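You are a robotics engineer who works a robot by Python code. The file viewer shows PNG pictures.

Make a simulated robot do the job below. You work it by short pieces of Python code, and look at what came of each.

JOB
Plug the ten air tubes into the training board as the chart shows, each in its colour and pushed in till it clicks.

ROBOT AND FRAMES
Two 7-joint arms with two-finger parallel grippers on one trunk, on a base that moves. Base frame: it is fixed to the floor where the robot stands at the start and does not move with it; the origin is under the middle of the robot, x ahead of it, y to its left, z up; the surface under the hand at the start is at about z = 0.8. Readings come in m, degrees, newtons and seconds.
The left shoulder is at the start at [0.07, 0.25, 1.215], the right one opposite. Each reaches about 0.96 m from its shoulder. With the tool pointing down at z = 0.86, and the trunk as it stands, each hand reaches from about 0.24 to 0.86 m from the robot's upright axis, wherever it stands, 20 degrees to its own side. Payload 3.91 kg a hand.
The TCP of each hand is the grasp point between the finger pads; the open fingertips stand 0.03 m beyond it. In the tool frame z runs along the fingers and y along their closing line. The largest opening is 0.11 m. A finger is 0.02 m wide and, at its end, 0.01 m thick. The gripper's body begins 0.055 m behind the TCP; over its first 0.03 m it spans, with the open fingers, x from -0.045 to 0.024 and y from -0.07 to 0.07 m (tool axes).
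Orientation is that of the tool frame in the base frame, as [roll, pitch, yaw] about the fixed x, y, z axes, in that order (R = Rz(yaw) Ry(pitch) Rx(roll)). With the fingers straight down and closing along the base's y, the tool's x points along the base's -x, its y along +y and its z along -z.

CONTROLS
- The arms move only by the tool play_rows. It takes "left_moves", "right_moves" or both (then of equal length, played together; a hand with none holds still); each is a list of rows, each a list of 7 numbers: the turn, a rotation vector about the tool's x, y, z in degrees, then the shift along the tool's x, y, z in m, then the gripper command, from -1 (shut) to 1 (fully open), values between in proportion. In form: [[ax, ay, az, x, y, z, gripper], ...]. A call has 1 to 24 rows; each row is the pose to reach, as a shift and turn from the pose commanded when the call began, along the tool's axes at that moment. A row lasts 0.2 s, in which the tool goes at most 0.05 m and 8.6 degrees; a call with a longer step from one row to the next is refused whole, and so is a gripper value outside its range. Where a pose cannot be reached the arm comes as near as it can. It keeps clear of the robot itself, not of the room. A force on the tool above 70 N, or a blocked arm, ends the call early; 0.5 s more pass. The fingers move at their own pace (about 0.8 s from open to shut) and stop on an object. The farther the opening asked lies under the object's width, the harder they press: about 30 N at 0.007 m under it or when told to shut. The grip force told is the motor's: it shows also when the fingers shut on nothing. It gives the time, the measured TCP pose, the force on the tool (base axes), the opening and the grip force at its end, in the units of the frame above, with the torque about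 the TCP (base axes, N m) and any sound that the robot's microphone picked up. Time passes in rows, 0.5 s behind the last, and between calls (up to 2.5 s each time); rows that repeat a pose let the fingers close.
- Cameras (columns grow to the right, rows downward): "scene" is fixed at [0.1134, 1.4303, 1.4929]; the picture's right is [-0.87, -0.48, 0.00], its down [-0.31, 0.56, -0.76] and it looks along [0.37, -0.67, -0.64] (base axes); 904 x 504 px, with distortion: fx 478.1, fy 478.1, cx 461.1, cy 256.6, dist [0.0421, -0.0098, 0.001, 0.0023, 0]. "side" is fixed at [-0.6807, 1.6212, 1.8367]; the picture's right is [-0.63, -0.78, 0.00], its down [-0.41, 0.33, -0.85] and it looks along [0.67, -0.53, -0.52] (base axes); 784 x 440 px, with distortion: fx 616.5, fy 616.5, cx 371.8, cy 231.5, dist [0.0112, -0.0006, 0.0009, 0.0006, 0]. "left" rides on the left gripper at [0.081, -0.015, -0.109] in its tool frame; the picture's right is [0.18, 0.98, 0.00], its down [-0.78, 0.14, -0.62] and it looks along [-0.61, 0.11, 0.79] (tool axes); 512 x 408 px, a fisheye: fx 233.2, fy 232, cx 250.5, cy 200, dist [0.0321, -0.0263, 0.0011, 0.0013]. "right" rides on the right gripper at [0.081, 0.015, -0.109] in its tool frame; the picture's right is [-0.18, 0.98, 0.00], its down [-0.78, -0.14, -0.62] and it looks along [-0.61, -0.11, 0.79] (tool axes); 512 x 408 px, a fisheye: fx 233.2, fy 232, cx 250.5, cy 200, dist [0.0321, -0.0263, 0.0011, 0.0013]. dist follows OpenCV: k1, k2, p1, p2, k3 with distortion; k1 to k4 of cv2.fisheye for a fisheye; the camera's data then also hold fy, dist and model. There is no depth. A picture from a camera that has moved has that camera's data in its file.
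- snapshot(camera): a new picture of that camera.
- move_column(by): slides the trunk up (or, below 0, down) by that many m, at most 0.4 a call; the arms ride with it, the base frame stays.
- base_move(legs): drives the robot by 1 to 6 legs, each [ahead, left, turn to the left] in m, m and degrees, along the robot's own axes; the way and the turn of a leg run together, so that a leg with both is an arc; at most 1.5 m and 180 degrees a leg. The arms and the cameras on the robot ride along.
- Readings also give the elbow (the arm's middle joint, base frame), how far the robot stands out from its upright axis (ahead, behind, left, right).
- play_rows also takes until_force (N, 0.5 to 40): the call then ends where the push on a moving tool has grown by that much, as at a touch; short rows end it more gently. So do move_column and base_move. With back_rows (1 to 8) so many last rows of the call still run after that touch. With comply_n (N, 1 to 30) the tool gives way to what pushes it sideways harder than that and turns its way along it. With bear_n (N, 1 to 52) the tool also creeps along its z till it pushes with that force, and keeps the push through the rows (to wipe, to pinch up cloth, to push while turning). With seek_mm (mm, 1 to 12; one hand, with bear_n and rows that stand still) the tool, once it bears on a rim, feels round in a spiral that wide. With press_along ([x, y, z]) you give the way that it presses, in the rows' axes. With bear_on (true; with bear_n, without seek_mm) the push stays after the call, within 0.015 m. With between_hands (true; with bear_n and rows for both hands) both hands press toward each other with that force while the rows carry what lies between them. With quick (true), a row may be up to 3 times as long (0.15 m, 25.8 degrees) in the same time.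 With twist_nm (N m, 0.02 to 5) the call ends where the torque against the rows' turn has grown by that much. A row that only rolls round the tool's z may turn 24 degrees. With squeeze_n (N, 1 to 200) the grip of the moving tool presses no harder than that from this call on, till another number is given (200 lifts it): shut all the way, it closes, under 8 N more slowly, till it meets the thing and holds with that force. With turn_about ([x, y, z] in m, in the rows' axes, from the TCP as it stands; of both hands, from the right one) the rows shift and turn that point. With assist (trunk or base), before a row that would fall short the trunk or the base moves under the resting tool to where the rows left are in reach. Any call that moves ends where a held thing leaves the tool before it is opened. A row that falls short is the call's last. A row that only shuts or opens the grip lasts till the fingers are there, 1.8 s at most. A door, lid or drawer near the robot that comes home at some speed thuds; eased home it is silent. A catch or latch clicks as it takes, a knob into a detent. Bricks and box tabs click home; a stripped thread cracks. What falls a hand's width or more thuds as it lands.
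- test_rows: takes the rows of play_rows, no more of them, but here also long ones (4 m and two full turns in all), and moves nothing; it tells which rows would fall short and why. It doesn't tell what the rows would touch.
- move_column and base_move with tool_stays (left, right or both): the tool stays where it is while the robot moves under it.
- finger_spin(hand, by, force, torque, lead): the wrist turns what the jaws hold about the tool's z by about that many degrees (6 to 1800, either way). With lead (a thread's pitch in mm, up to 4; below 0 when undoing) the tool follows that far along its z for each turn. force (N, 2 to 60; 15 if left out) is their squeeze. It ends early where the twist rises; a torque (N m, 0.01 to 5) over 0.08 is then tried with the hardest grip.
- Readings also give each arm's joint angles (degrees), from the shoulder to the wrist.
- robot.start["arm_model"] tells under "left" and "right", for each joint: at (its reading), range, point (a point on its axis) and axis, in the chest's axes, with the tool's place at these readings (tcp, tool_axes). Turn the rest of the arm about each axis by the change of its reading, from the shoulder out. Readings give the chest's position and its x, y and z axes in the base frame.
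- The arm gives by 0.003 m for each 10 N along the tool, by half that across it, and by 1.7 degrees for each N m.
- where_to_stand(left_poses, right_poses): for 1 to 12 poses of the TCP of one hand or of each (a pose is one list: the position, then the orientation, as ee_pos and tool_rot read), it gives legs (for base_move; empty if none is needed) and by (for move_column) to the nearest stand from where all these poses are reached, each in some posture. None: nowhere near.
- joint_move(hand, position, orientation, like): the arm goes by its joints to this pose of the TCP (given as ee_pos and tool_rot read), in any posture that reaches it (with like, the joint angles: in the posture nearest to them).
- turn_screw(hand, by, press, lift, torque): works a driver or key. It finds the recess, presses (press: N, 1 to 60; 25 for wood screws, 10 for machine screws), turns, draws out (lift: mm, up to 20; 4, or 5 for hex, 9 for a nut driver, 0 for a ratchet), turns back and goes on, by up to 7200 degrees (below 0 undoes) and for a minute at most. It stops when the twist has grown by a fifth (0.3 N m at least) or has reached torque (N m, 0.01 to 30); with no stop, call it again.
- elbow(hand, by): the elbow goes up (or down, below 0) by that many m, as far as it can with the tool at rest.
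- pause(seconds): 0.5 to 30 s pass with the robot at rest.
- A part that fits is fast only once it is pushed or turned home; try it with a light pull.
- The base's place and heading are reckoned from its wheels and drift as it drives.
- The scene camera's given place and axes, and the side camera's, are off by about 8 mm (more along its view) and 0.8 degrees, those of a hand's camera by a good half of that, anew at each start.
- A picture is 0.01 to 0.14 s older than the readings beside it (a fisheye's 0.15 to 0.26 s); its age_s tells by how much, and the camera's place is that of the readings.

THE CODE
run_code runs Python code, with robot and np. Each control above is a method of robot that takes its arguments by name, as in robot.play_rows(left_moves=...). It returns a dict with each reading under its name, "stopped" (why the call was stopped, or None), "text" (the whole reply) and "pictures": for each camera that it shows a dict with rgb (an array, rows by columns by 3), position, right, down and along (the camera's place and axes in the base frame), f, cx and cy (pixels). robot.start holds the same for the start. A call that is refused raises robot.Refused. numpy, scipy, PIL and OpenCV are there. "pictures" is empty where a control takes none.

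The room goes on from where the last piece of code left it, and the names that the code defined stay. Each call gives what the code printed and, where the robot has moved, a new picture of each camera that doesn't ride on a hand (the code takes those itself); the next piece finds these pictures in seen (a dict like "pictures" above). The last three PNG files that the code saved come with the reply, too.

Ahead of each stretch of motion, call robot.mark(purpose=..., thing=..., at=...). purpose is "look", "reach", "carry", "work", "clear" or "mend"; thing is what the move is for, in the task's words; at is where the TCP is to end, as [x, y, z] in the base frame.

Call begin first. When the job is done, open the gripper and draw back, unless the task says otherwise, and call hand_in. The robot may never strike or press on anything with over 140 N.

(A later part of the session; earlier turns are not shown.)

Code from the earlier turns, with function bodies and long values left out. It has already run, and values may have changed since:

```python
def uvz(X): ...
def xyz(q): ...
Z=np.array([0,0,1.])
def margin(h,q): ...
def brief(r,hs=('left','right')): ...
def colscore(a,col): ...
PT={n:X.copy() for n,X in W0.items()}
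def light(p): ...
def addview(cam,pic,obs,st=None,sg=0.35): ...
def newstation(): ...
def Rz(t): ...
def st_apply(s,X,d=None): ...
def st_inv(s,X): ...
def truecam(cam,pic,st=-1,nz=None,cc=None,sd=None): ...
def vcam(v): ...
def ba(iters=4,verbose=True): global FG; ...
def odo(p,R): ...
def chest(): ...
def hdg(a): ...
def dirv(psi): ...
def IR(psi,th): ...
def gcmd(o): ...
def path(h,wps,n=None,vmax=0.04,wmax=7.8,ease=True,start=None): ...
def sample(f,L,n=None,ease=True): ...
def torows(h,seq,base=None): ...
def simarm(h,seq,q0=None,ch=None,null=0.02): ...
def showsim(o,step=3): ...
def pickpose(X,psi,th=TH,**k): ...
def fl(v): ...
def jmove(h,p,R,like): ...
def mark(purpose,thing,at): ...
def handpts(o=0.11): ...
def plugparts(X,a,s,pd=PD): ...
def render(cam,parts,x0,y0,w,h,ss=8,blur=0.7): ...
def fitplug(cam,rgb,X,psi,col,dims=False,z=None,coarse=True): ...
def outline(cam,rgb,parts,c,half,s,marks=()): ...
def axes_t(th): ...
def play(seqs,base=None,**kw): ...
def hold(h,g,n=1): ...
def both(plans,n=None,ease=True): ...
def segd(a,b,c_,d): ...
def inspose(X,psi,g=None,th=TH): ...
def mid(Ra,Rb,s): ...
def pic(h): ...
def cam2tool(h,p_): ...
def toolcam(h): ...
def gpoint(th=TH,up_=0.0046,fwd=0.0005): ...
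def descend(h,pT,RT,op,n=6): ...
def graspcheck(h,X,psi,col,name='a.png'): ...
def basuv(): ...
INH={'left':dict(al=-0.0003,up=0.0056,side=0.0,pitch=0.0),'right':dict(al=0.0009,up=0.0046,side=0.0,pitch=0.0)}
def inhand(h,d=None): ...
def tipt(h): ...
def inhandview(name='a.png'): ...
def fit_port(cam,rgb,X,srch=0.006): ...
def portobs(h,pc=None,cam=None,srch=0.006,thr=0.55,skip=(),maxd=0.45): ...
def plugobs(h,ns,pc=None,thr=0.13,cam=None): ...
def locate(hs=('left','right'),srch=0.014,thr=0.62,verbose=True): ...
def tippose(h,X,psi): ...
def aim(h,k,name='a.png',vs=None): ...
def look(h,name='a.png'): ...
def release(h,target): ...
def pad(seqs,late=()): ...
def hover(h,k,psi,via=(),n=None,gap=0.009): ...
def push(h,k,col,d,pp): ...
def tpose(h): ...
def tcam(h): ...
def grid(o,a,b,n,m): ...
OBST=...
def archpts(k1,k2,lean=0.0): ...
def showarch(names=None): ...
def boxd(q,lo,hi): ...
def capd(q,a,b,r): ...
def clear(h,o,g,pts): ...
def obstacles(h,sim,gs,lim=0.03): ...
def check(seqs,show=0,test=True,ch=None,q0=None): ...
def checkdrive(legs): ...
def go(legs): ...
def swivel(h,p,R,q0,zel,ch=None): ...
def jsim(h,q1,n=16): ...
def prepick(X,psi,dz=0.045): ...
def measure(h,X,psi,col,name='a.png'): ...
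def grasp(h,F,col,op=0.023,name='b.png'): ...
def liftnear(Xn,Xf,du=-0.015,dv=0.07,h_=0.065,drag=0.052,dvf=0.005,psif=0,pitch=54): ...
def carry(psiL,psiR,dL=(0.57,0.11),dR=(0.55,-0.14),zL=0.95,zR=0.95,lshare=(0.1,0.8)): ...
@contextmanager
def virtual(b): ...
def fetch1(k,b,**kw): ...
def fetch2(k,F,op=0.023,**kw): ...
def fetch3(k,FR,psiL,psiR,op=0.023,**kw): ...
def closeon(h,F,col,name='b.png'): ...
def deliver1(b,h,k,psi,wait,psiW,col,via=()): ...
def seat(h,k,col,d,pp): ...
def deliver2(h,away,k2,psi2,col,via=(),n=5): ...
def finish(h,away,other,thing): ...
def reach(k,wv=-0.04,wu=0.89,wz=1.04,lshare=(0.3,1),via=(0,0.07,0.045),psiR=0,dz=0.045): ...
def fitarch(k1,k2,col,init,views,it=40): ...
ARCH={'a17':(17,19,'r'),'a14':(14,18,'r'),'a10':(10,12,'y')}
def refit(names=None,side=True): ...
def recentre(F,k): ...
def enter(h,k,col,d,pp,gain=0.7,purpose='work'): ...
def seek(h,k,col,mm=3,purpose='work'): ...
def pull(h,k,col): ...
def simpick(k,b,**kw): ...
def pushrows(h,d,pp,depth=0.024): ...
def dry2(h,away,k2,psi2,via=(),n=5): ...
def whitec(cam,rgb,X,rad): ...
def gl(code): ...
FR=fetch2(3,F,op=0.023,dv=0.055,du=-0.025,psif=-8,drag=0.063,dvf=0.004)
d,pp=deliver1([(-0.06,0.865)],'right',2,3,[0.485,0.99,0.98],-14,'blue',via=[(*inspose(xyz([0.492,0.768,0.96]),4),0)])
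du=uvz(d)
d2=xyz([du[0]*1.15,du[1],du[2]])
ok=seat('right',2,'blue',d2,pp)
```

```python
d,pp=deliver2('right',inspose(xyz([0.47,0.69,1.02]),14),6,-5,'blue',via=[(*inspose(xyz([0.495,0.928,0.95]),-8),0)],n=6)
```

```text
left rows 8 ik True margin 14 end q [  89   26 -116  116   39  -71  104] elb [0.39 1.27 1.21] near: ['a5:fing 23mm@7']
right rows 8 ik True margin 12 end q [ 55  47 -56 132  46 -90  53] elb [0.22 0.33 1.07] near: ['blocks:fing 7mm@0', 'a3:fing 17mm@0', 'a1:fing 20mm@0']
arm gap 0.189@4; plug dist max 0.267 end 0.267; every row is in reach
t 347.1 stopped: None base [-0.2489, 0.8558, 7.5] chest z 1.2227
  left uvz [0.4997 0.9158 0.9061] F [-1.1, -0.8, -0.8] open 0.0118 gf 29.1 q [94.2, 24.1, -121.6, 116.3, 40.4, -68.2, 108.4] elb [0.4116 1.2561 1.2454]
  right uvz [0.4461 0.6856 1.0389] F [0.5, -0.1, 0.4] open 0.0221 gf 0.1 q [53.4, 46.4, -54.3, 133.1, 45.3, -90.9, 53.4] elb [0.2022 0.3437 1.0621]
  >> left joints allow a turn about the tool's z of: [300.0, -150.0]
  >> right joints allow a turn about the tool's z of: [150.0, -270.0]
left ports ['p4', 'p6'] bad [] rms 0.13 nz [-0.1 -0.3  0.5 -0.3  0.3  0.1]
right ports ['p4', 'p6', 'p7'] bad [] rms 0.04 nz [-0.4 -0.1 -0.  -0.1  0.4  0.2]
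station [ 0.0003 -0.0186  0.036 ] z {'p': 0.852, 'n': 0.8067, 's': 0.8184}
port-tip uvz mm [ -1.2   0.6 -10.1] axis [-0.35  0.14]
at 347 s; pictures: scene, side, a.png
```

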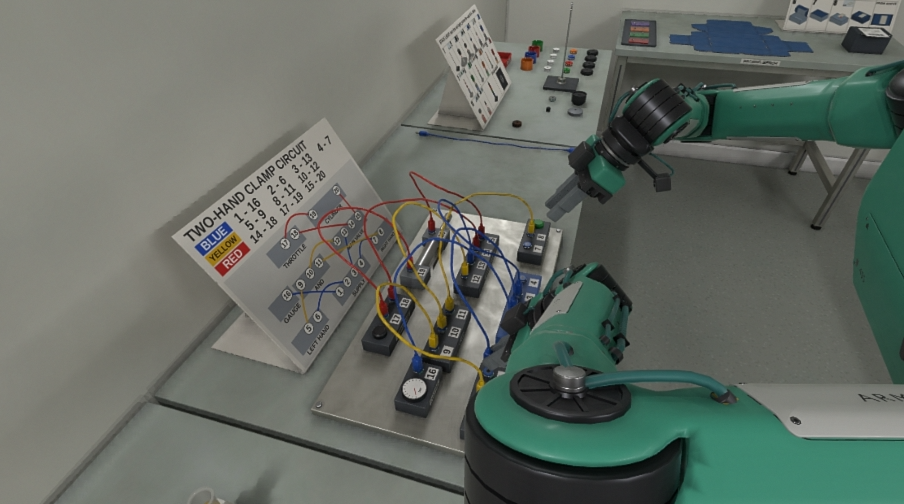

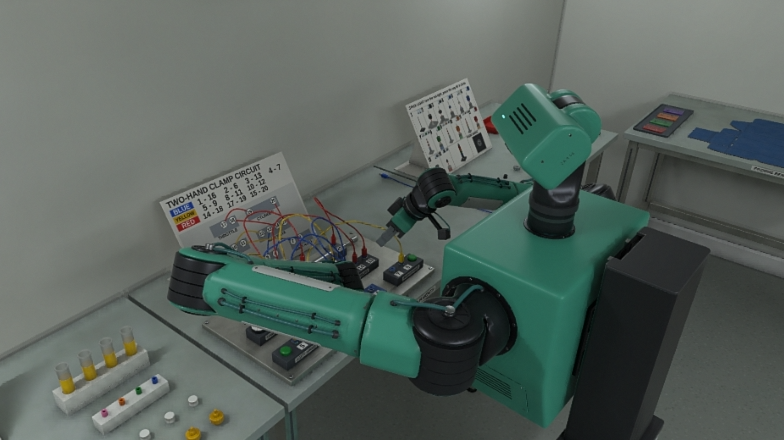

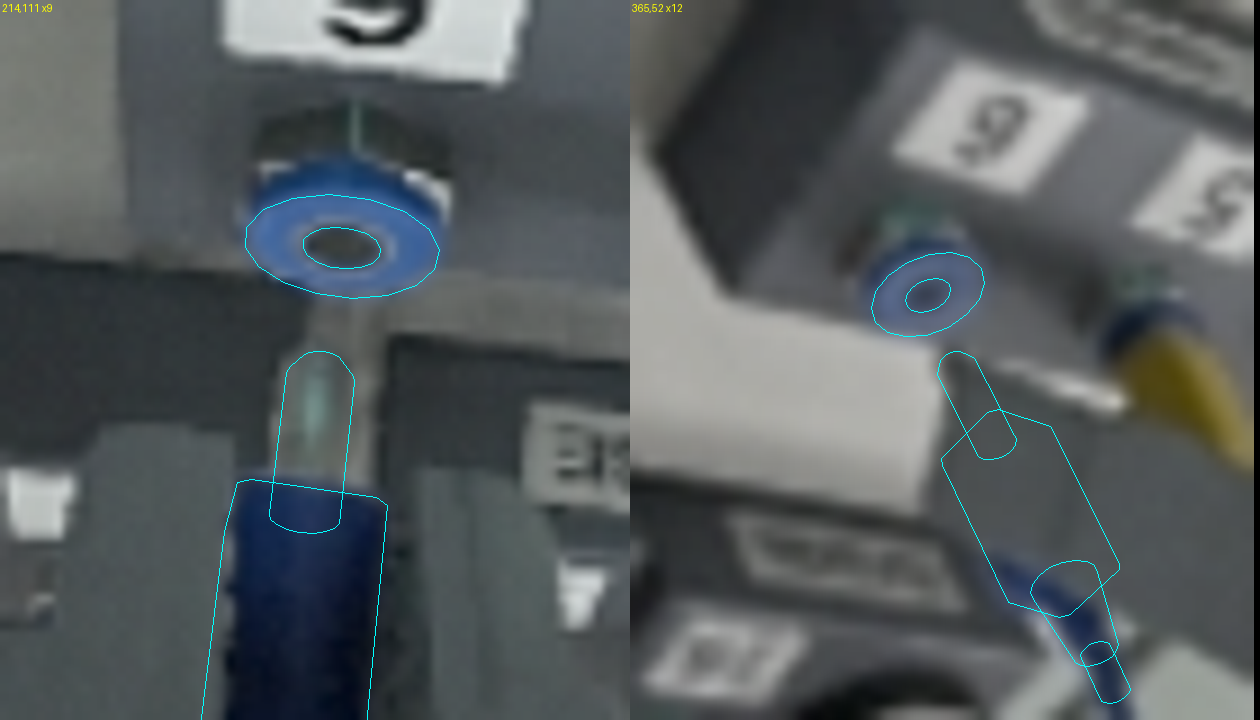

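```python
ok=seat('left',6,'blue',d,pp)
```

```text
t 349.3 stopped: None base [-0.2489, 0.8559, 7.5] chest z 1.2243
  left uvz [0.4968 0.9158 0.8819] F [-1.7, 2.2, 22.3] open 0.0118 gf 30.4 q [90.7, 23.8, -122.2, 114.8, 35.7, -68.4, 109.9] elb [0.4149 1.252  1.2166]
  >> left joints allow a turn about the tool's z of: [300.0, -150.0]
  >> heard: snap
went down 24.2 mm, gap was 10.1
pull: F [2.9, -2.2, -3.5] went up 1.0 mm []
port 6 holds True
at 350 s; pictures: scene, side, b.png
```

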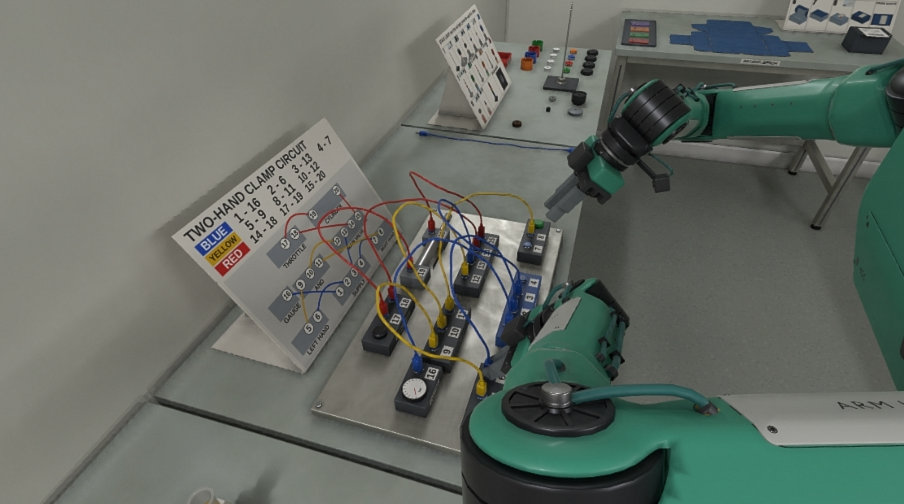

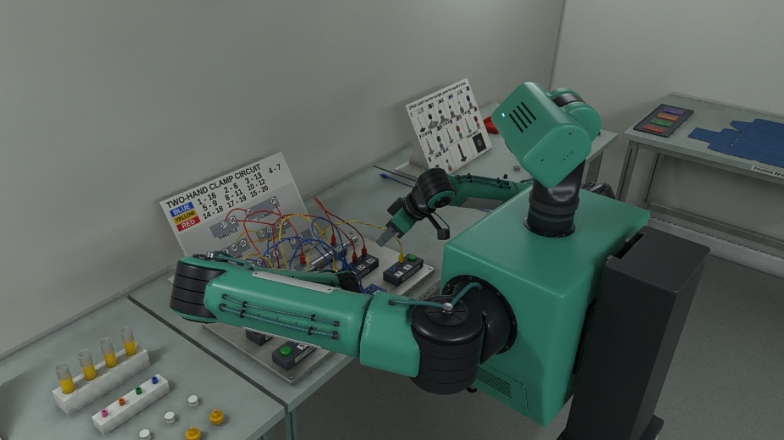

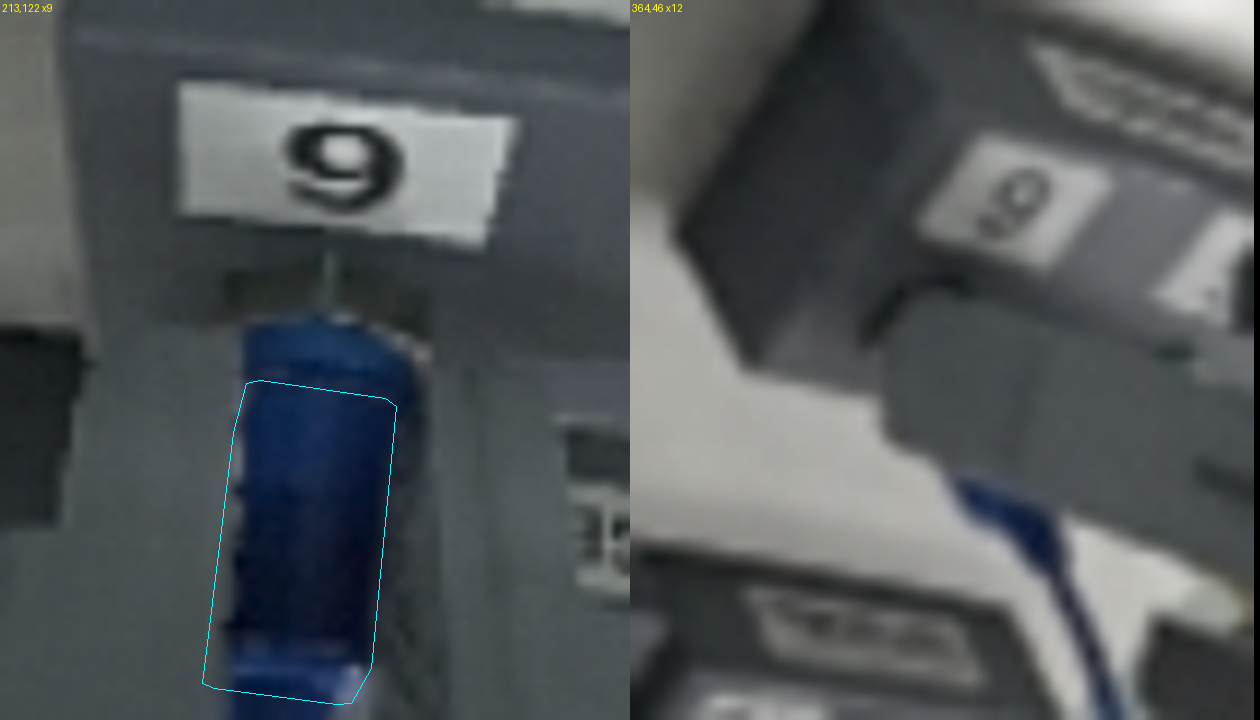

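```python
ub,vb=basuv()
s1=release('left',(xyz([ub+0.44,vb+0.12,1.12]),IR(-5,0)))
if check({'left':s1}):
    mark('clear','blue air tube in ports 2 and 6',s1[-1][0]);r=play({'left':s1});brief(r,['left'])
    OBST['a2']=archpts(2,6,30);ARCH['a2']=(2,6,'b');refit(['a2'],side=False)
    c2=uvz(OBST['chart2']);print('chart2',c2.min(0),c2.max(0))
    for b,wv,wz in[((0.11,0.13),0.0,1.08),((0.11,0.10),-0.01,1.08),((0.11,0.12),0.01,1.09)]:
        simpick(1,b,wv=wv,via=(0,0.06,0.05),wz=wz,wu=0.89,lshare=(0.4,1));print()
```

```text
left rows 10 ik True margin 15 end q [ 111   42 -100  126  106  -85   79] elb [0.32 1.36 1.34] near: ['blocks:fing 8mm@0', 'a5:fing 16mm@0']
arm gap 0.248@0; plug dist max 0.322 end 0.322; every row is in reach
t 352.6 stopped: None base [-0.2489, 0.8558, 7.5] chest z 1.2263
  left uvz [0.383  0.9943 1.1209] F [0.5, 0.2, 0.1] open 0.0221 gf 0.1 q [115.3, 41.0, -103.0, 126.2, 107.5, -82.3, 79.8] elb [0.3379 1.358  1.3561]
  >> left joints allow a turn about the tool's z of: [250.0, -110.0]
a2 [[0.512, 0.766, 0.925], [0.56, 0.767, 0.993], [0.594, 0.831, 1.026], [0.57, 0.9, 0.993], [0.523, 0.916, 0.925]]
chart2 [ 0.76  -0.425  0.8  ] [ 0.95  -0.015  1.07 ]
(0.11, 0.13)
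drive left near: []
drive right near: []
left rows 22 ik True margin 19 end q [  72    8 -103   82  127  -87   71] elb [0.57 0.4  1.1 ] near: []
right rows 22 ik True margin 13 end q [  95   18 -103   84   42  -61  -98] elb [ 0.55 -0.25  1.26] near: []
arm gap 0.148@15; plug dist max 0.485 end 0.485; every row is in reach
at grasp [0.56 0.39 1.07] []

(0.11, 0.1)
drive left near: []
drive right near: []
left rows 22 ik True margin 19 end q [  73   12 -104   86  127  -86   70] elb [0.57 0.4  1.1 ] near: []
right rows 22 ik True margin 13 end q [  95   16 -103   82   42  -62  -97] elb [ 0.55 -0.26  1.26] near: []
arm gap 0.155@15; plug dist max 0.485 end 0.485; every row is in reach
at grasp [0.56 0.39 1.08] []

(0.11, 0.12)
drive left near: []
drive right near: []
left rows 22 ik True margin 19 end q [  72   10 -103   84  127  -86   71] elb [0.57 0.4  1.1 ] near: []
right rows 22 ik True margin 13 end q [  96   16 -102   83   43  -62  -98] elb [ 0.55 -0.24  1.26] near: []
arm gap 0.147@15; plug dist max 0.489 end 0.489; every row is in reach
at grasp [0.56 0.39 1.07] []
at 353 s; pictures: scene, side, arch.png
```

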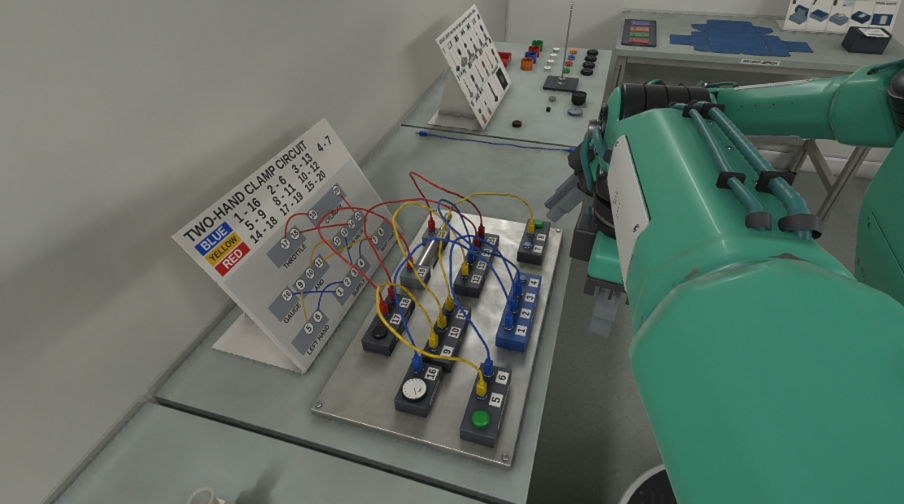

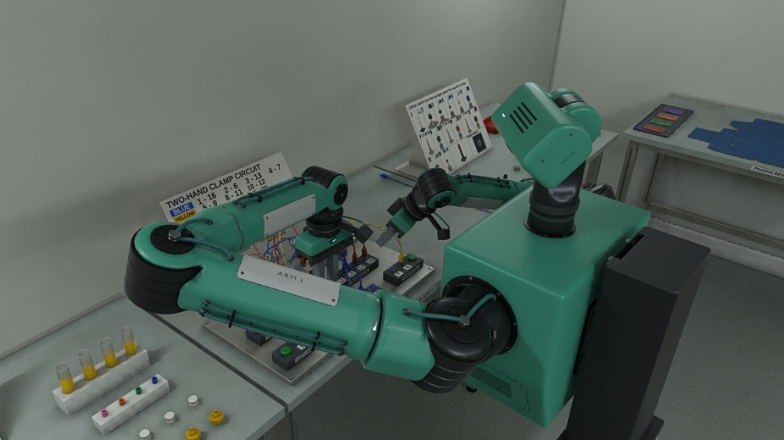

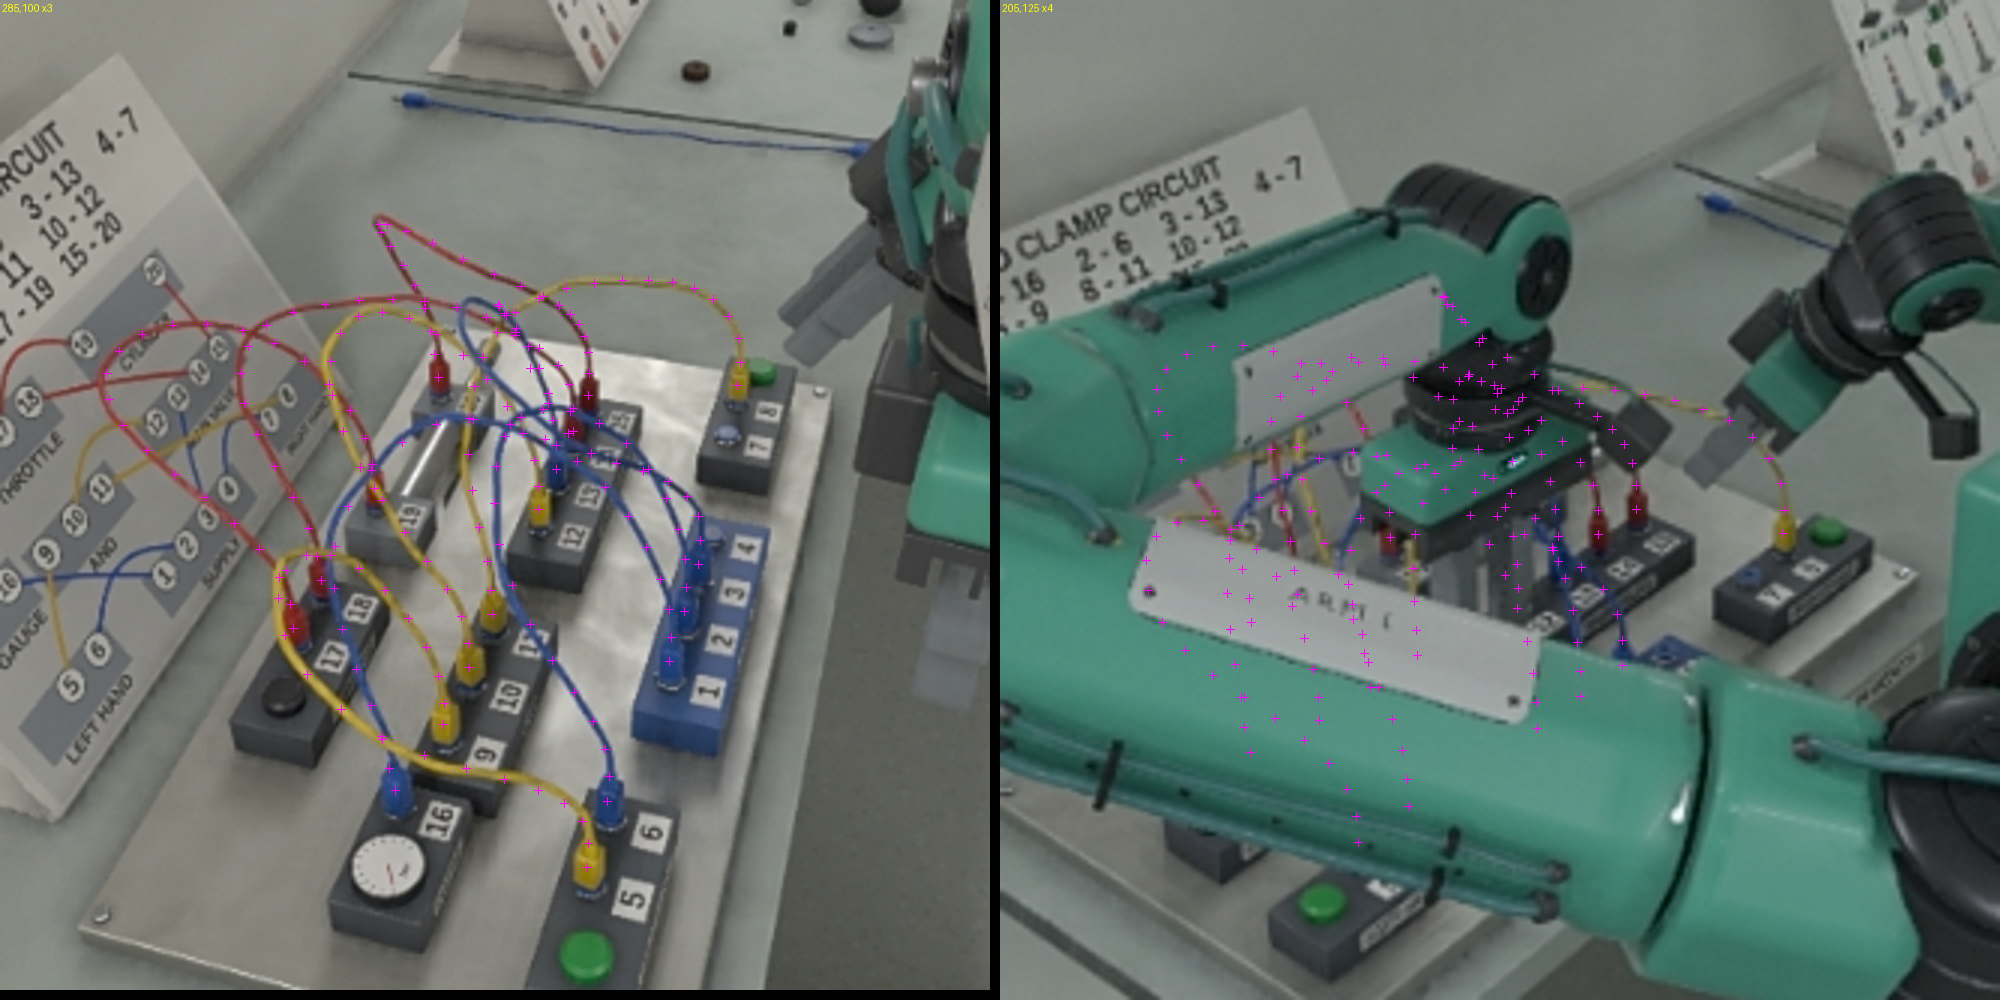

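```python
F=fetch1(1,[(0.11,0.125)],wv=0.0,wu=0.89,wz=1.08,via=(0,0.06,0.05),lshare=(0.4,1),psiR=-2)
if F:
    recentre(F,1)
    Xe=PT['f1']+xyz([-.06,.006,0]);pR,RR=pickpose(Xe,-8)
    f_,L=path('right',[(pR+Z*.05,RR,.04),(pR,RR,.023)]);s2=simarm('right',sample(f_,L))
    print('R',all(o['ok'] for o in s2),round(min(margin('right',o['q']) for o in s2)),np.round(uvz(s2[-1]['elb']),2),obstacles('right',s2,[.03]*len(s2),.06))
```

```text
base [0.117 0.157] hdg 7.4 stopped None
left rows 22 ik True margin 18 end q [  71    6 -103   81  127  -86   72] elb [0.58 0.4  1.09] near: []
right rows 22 ik True margin 13 end q [  95   21 -102   87   41  -63  -97] elb [ 0.55 -0.24  1.26] near: []
arm gap 0.146@15; plug dist max 0.485 end 0.485; every row is in reach
t 361.7 stopped: None base [0.06, 0.1662, 7.4] chest z 1.226
  left uvz [0.4635 0.0316 0.8723] F [0.4, -0.1, -0.4] open 0.04 gf 0.1 q [75.0, 4.5, -107.6, 81.6, 131.2, -82.5, 70.4] elb [0.5739 0.3745 1.1179]
  right uvz [0.8648 0.0319 1.0809] F [0.4, -0.1, 1.0] open 0.0388 gf 0.0 q [94.9, 21.6, -101.5, 88.2, 40.4, -64.3, -97.0] elb [ 0.5096 -0.2686  1.2582]
  >> left joints allow a turn about the tool's z of: [250.0, -120.0]
  >> right joints allow a turn about the tool's z of: [270.0, -100.0]
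plug [0.4726 0.0598 0.8062] moved [1.9 6.2] psi 181.0 rms 0.10
R True 36 [ 0.55 -0.2   1.1 ] ['chart2:body 24mm@5']
at 362 s; pictures: scene, side, a.png
```

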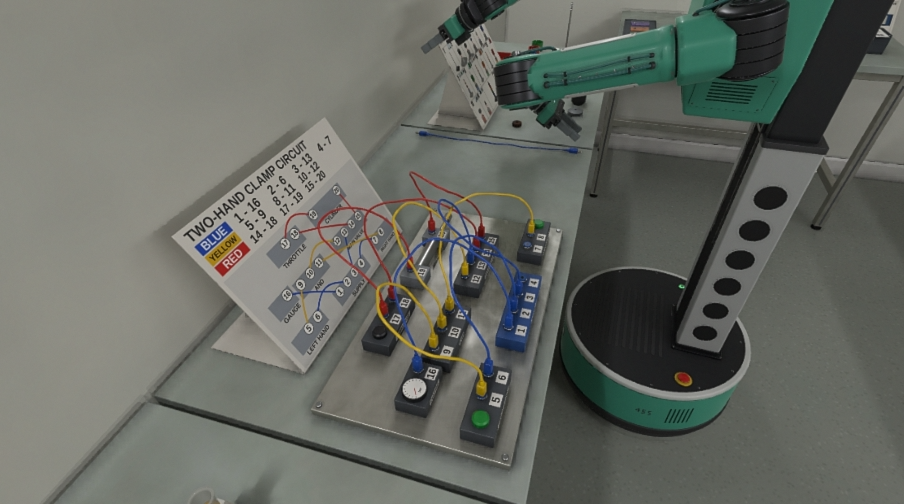

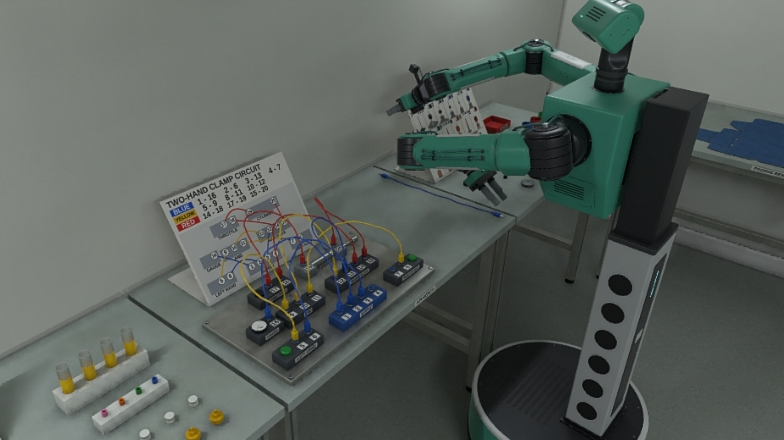

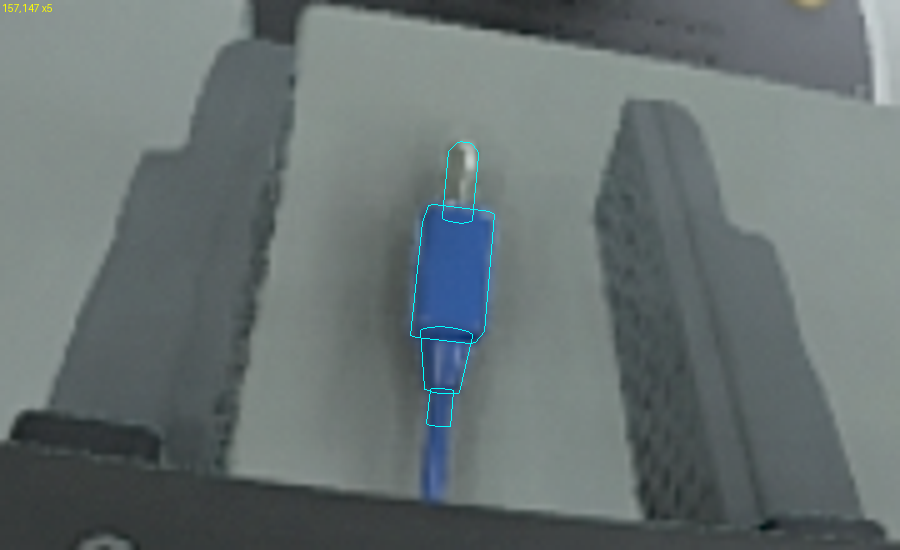

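```python
FR=fetch2(1,F,op=0.023,dv=0.085,du=-0.015,psif=-9,drag=0.058,dvf=0.006)
```

```text
left along -0.5 side -0.7 up 5.2 dpsi 0.4 rms 0.13 pitch 0.21 F [-0.7, 0.1, -0.3] stopped None
closed: opening 0.0119 grip 30.2 F [-0.4, 0.3, -0.1]
left rows 10 ik True margin 17 end q [  94   12 -118  127   76  -66  111] elb [0.6  0.44 1.24] near: []
right rows 10 ik True margin 38 end q [  76   15 -106   80   20  -66  -81] elb [ 0.55 -0.21  1.12] near: ['chart2:body 28mm@9']
arm gap 0.196@5; plug dist max 0.500 end 0.428; every row is in reach
t 367.1 stopped: None base [0.06, 0.1662, 7.4] chest z 1.2253
  left uvz [0.4297 0.1251 0.8977] F [0.2, -0.9, 0.5] open 0.0119 gf 30.1 q [99.3, 8.9, -122.7, 126.9, 77.8, -59.6, 113.2] elb [0.5826 0.4039 1.2775]
  right uvz [0.8357 0.0467 0.8768] F [-1.2, 1.2, 0.1] open 0.0439 gf 0.0 q [77.3, 15.2, -107.2, 80.9, 21.0, -66.2, -79.3] elb [ 0.5169 -0.2255  1.135 ]
  >> left joints allow a turn about the tool's z of: [290.0, -60.0]
  >> right joints allow a turn about the tool's z of: [270.0, -120.0]
plug [0.883  0.0654 0.8062] moved [ 4.9 -6.4] psi -10.1 rms 0.08
at 367 s; pictures: scene, side, b.png, c.png, a.png
```

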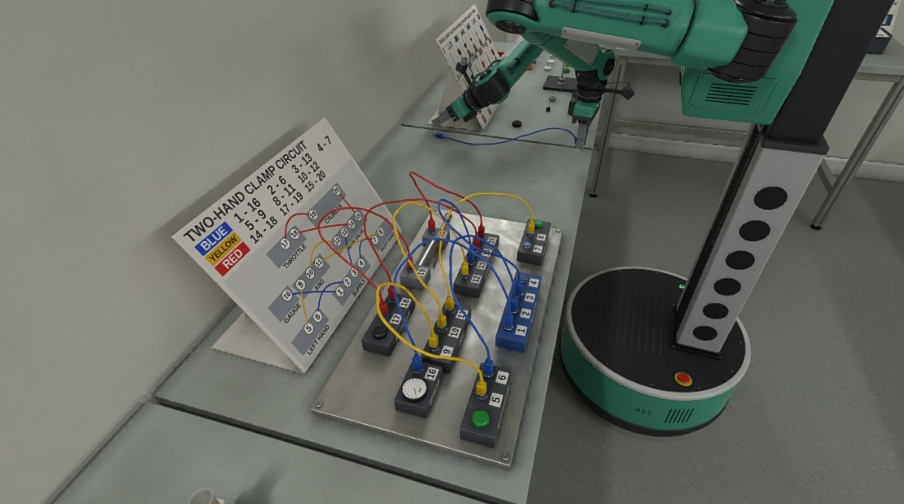

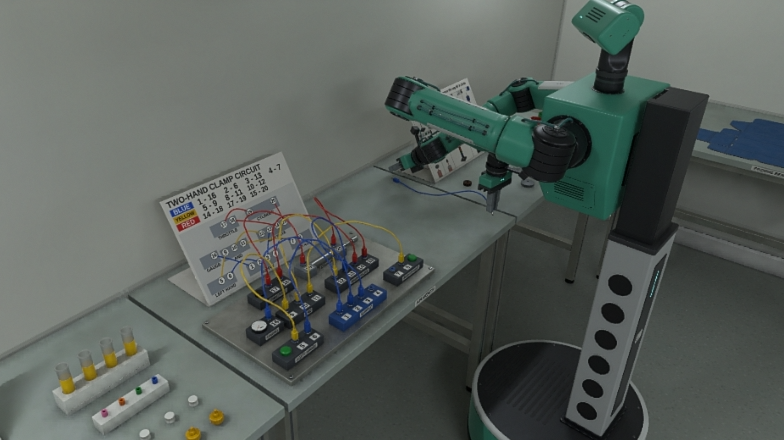

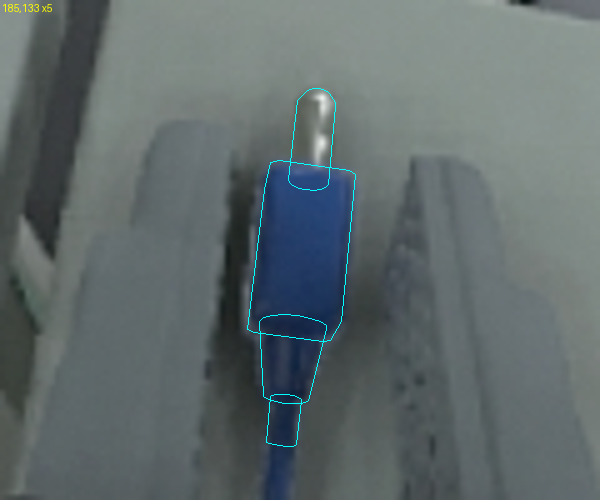

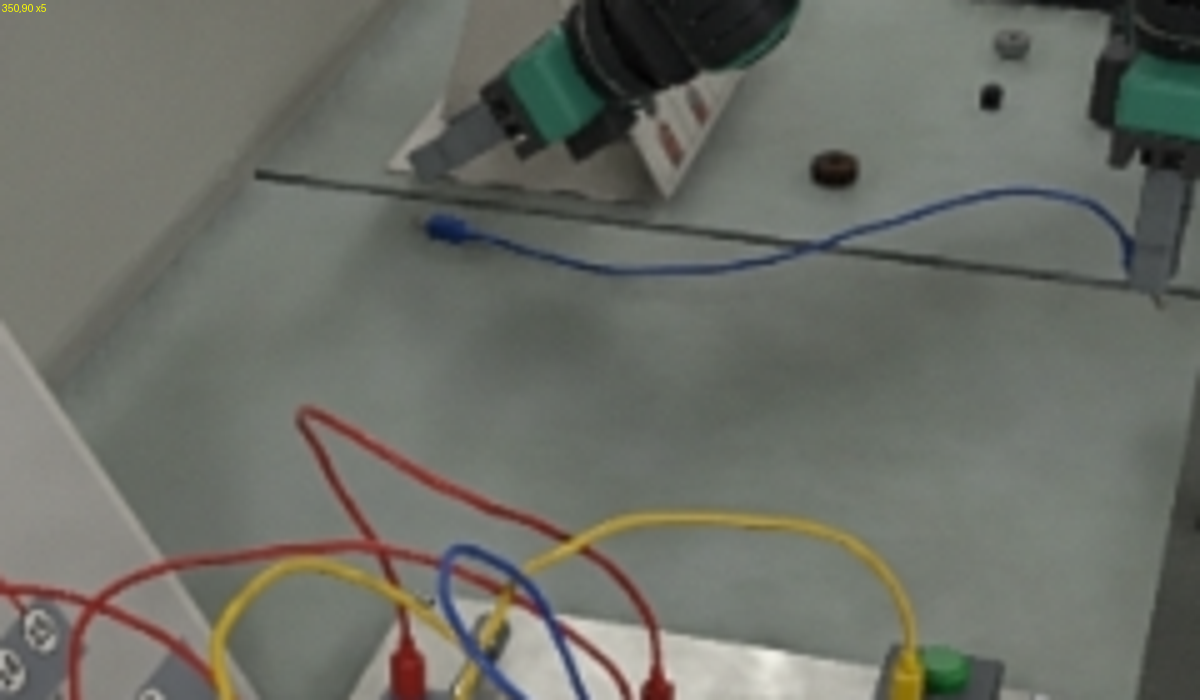

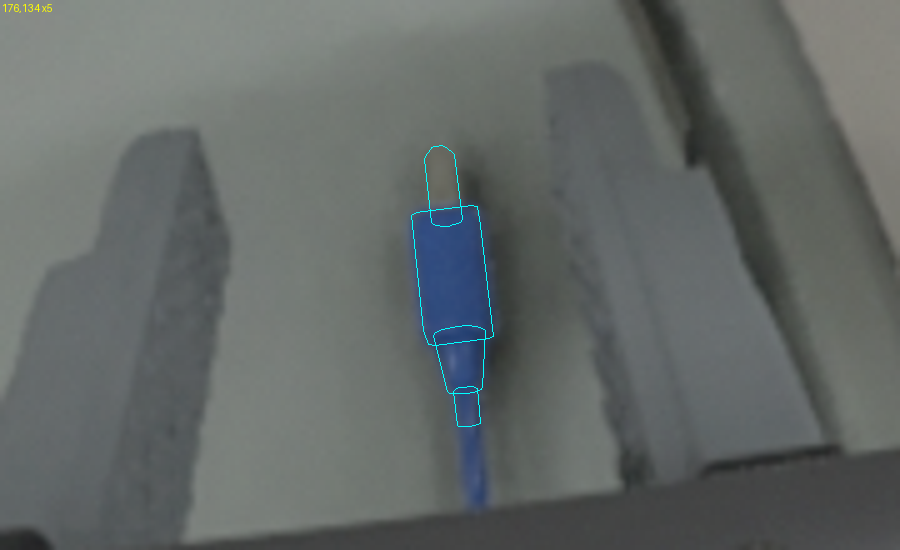

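```python
ok=grasp('right',FR,'b',0.023)
if ok:
    seqs=carry(-10,10,dL=(0.555,0.135),dR=(0.55,-0.095),zL=1.06,zR=1.05)
    ok=check(seqs);near=obstacles('right',check.sims['right'],[0]*len(seqs['right']),0.016);print(obstacles('right',check.sims['right'],[0]*len(seqs['right']),0.08))
    if ok and not near:
        mark('carry','blue air tube',seqs['right'][-1][0]);r=play(seqs);brief(r);inhandview()
        b=(-0.06,0.665);checkdrive([b])
        with virtual(b):
            s1=hover('right',7,2,via=[(*inspose(xyz([0.498,0.58,0.96]),4),0)],n=5)
            f_,L=path('left',[(*inspose(xyz([0.475,0.80,0.99]),-14),0)])
            check(pad({'right':s1,'left':sample(f_,L,len(s1))}))
```

```text
right along -1.0 side -0.8 up 5.2 dpsi 0.6 rms 0.10 pitch 0.16 F [0.3, 0.3, -0.1] stopped None
closed: opening 0.012 grip 30.1 F [0.1, 0.0, -0.1]
left rows 22 ik True margin 10 end q [ 111   48 -112  132   59  -69   85] elb [0.48 0.66 1.32] near: []
right rows 22 ik True margin 7 end q [  55   25  -53  126   37 -108   57] elb [ 0.48 -0.27  1.02] near: ['chart2:body 19mm@0']
arm gap 0.189@9; plug dist max 0.426 end 0.230; every row is in reach
['chart2:body 19mm@0']
t 374.8 stopped: None base [0.06, 0.1662, 7.4] chest z 1.2256
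  left uvz [0.6332 0.2682 1.0773] F [0.5, -0.5, -0.4] open 0.0119 gf 29.7 q [122.5, 43.1, -125.4, 132.8, 59.5, -60.7, 91.8] elb [0.4697 0.6294 1.3799]
  right uvz [0.62   0.0322 1.068 ] F [-0.5, -0.5, -0.5] open 0.012 gf 29.2 q [58.2, 27.1, -56.3, 127.0, 39.4, -105.7, 60.4] elb [ 0.4455 -0.3024  1.0435]
  >> left joints allow a turn about the tool's z of: [270.0, -90.0]
  >> right joints allow a turn about the tool's z of: [120.0, -290.0]
drive left near: []
drive right near: []
left rows 5 ik True margin 10 end q [ 109   46 -124  134   46  -62   92] elb [0.31 1.17 1.31] near: []
right rows 5 ik True margin 11 end q [ 47  27 -70 115  21 -90  68] elb [0.27 0.23 0.98] near: ['blocks:fing 29mm@4', 'a8:fing 21mm@4']
arm gap 0.228@3; plug dist max 0.247 end 0.247; every row is in reach
at 375 s; pictures: scene, side, b.png, a.png
```

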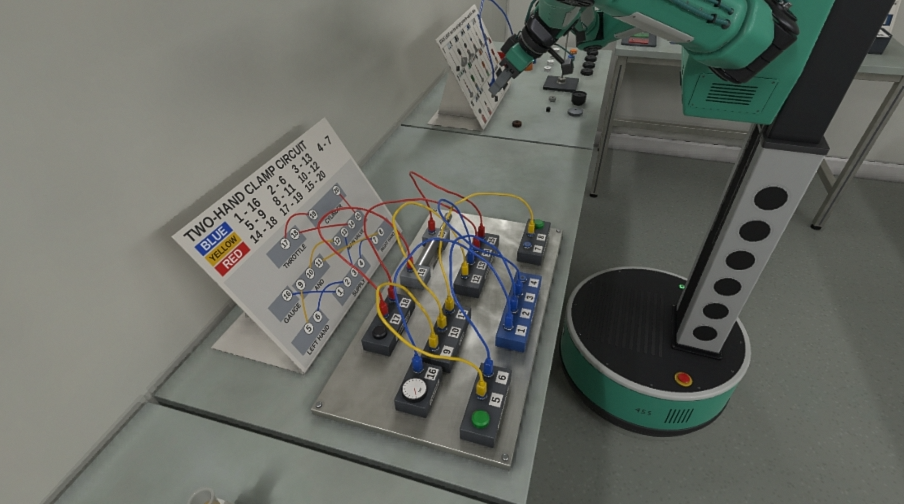

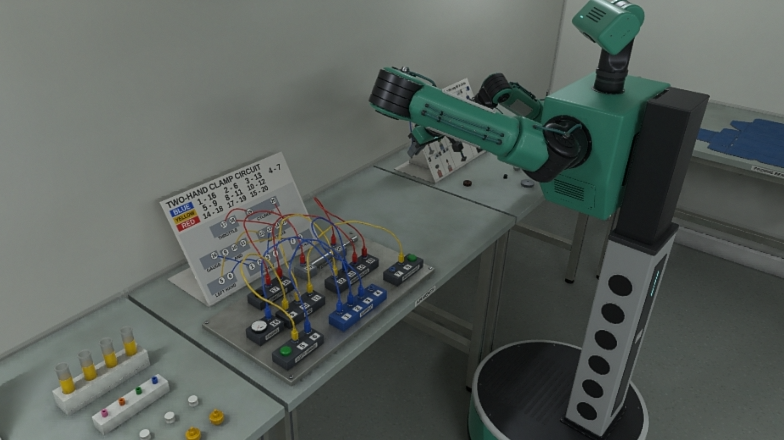

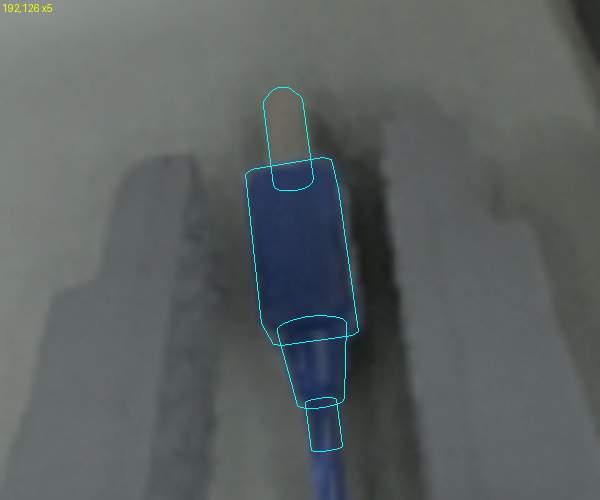

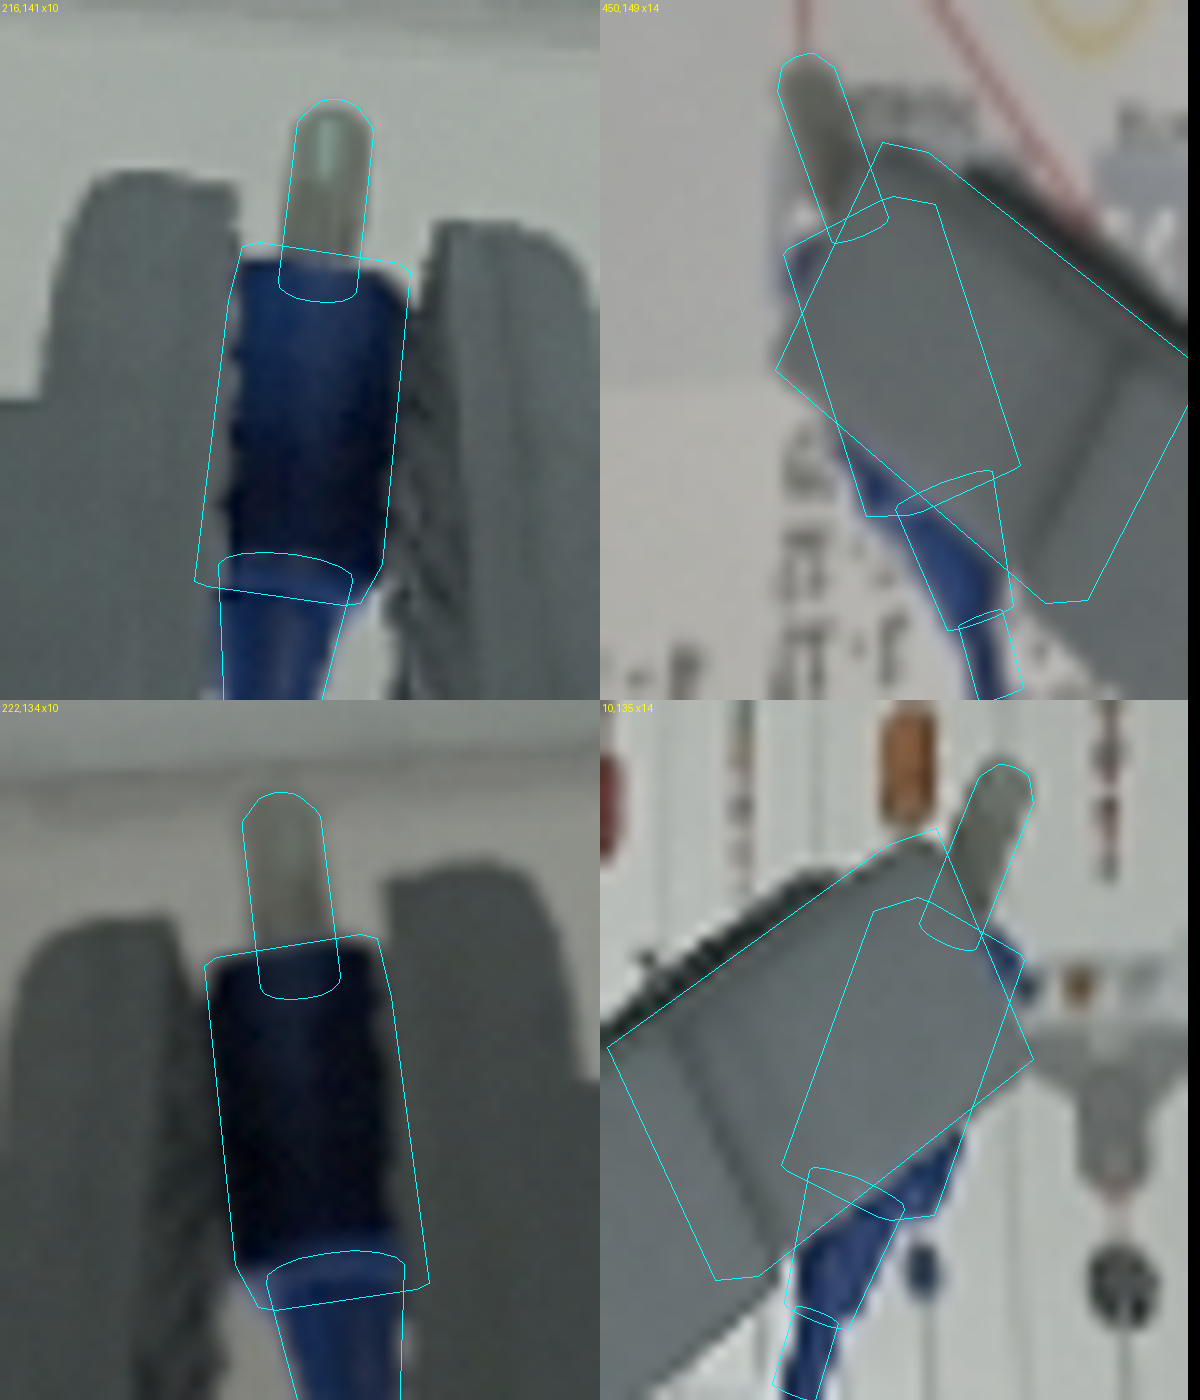

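```python
INH['left']['al']-=0.0003
mark('carry','blue air tube to port 7',PT['p7']+Z*0.12)
go([(-0.06,0.665)]);vs=locate(srch=0.016)
s1=hover('right',7,2,via=[(*inspose(xyz([0.498,0.58,0.96]),4),0)],n=5)
f_,L=path('left',[(*inspose(xyz([0.478,0.80,0.99]),-14),0)])
seqs=pad({'right':s1,'left':sample(f_,L,len(s1))})
if check(seqs) and sum(len(v['obs']) for v in vs.values())>=4:
    mark('carry','blue air tube to port 7',s1[-1][0]);r=play(seqs);brief(r)
    d,pp=aim('right',7)
```

```text
base [-0.062  0.664] hdg 7.0 stopped None
left ports ['p4', 'p7'] bad [] rms 0.09 nz [ 0.4 -0.1  0.2  0.1 -0.3 -0.3]
right ports ['p4', 'p7'] bad [] rms 0.09 nz [-0.4 -0.  -0.1 -0.1  0.4  0.3]
station [ 0.0051 -0.0172  0.0434] z {'p': 0.852, 'n': 0.8067, 's': 0.8184}
left rows 5 ik True margin 11 end q [ 109   45 -124  133   47  -61   91] elb [0.31 1.17 1.31] near: []
right rows 5 ik True margin 12 end q [ 48  27 -69 114  21 -89  67] elb [0.26 0.23 0.98] near: ['blocks:fing 29mm@4', 'a8:fing 21mm@4']
arm gap 0.229@3; plug dist max 0.246 end 0.246; every row is in reach
t 380.6 stopped: None base [-0.2123, 0.6555, 7.0] chest z 1.2255
  left uvz [0.4622 0.799  1.0089] F [-0.5, -0.2, -0.8] open 0.0119 gf 30.3 q [110.9, 44.9, -125.5, 133.5, 46.5, -60.7, 92.9] elb [0.3347 1.1673 1.3191]
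  right uvz [0.4879 0.5724 0.9022] F [-0.1, 0.2, 0.3] open 0.012 gf 29.7 q [46.1, 26.4, -67.6, 114.6, 20.1, -90.6, 65.9] elb [0.2337 0.2383 0.9766]
  >> left joints allow a turn about the tool's z of: [280.0, -180.0]
  >> right joints allow a turn about the tool's z of: [150.0, -300.0]
right ports ['p4', 'p7'] bad [] rms 0.12 nz [ 0.1 -0.  -0.1  0.2 -0.5  0.4]
left ports ['p4', 'p7'] bad [] rms 0.18 nz [-0.3 -0.7 -0.5 -1.1  0.5 -0.1]
station [ 0.0055 -0.0176  0.0431] z {'p': 0.852, 'n': 0.8067, 's': 0.8184}
port-tip uvz mm [-1.   1.4 -8.5] axis [ 0.02 -0.14]
at 381 s; pictures: scene, side, a.png
```

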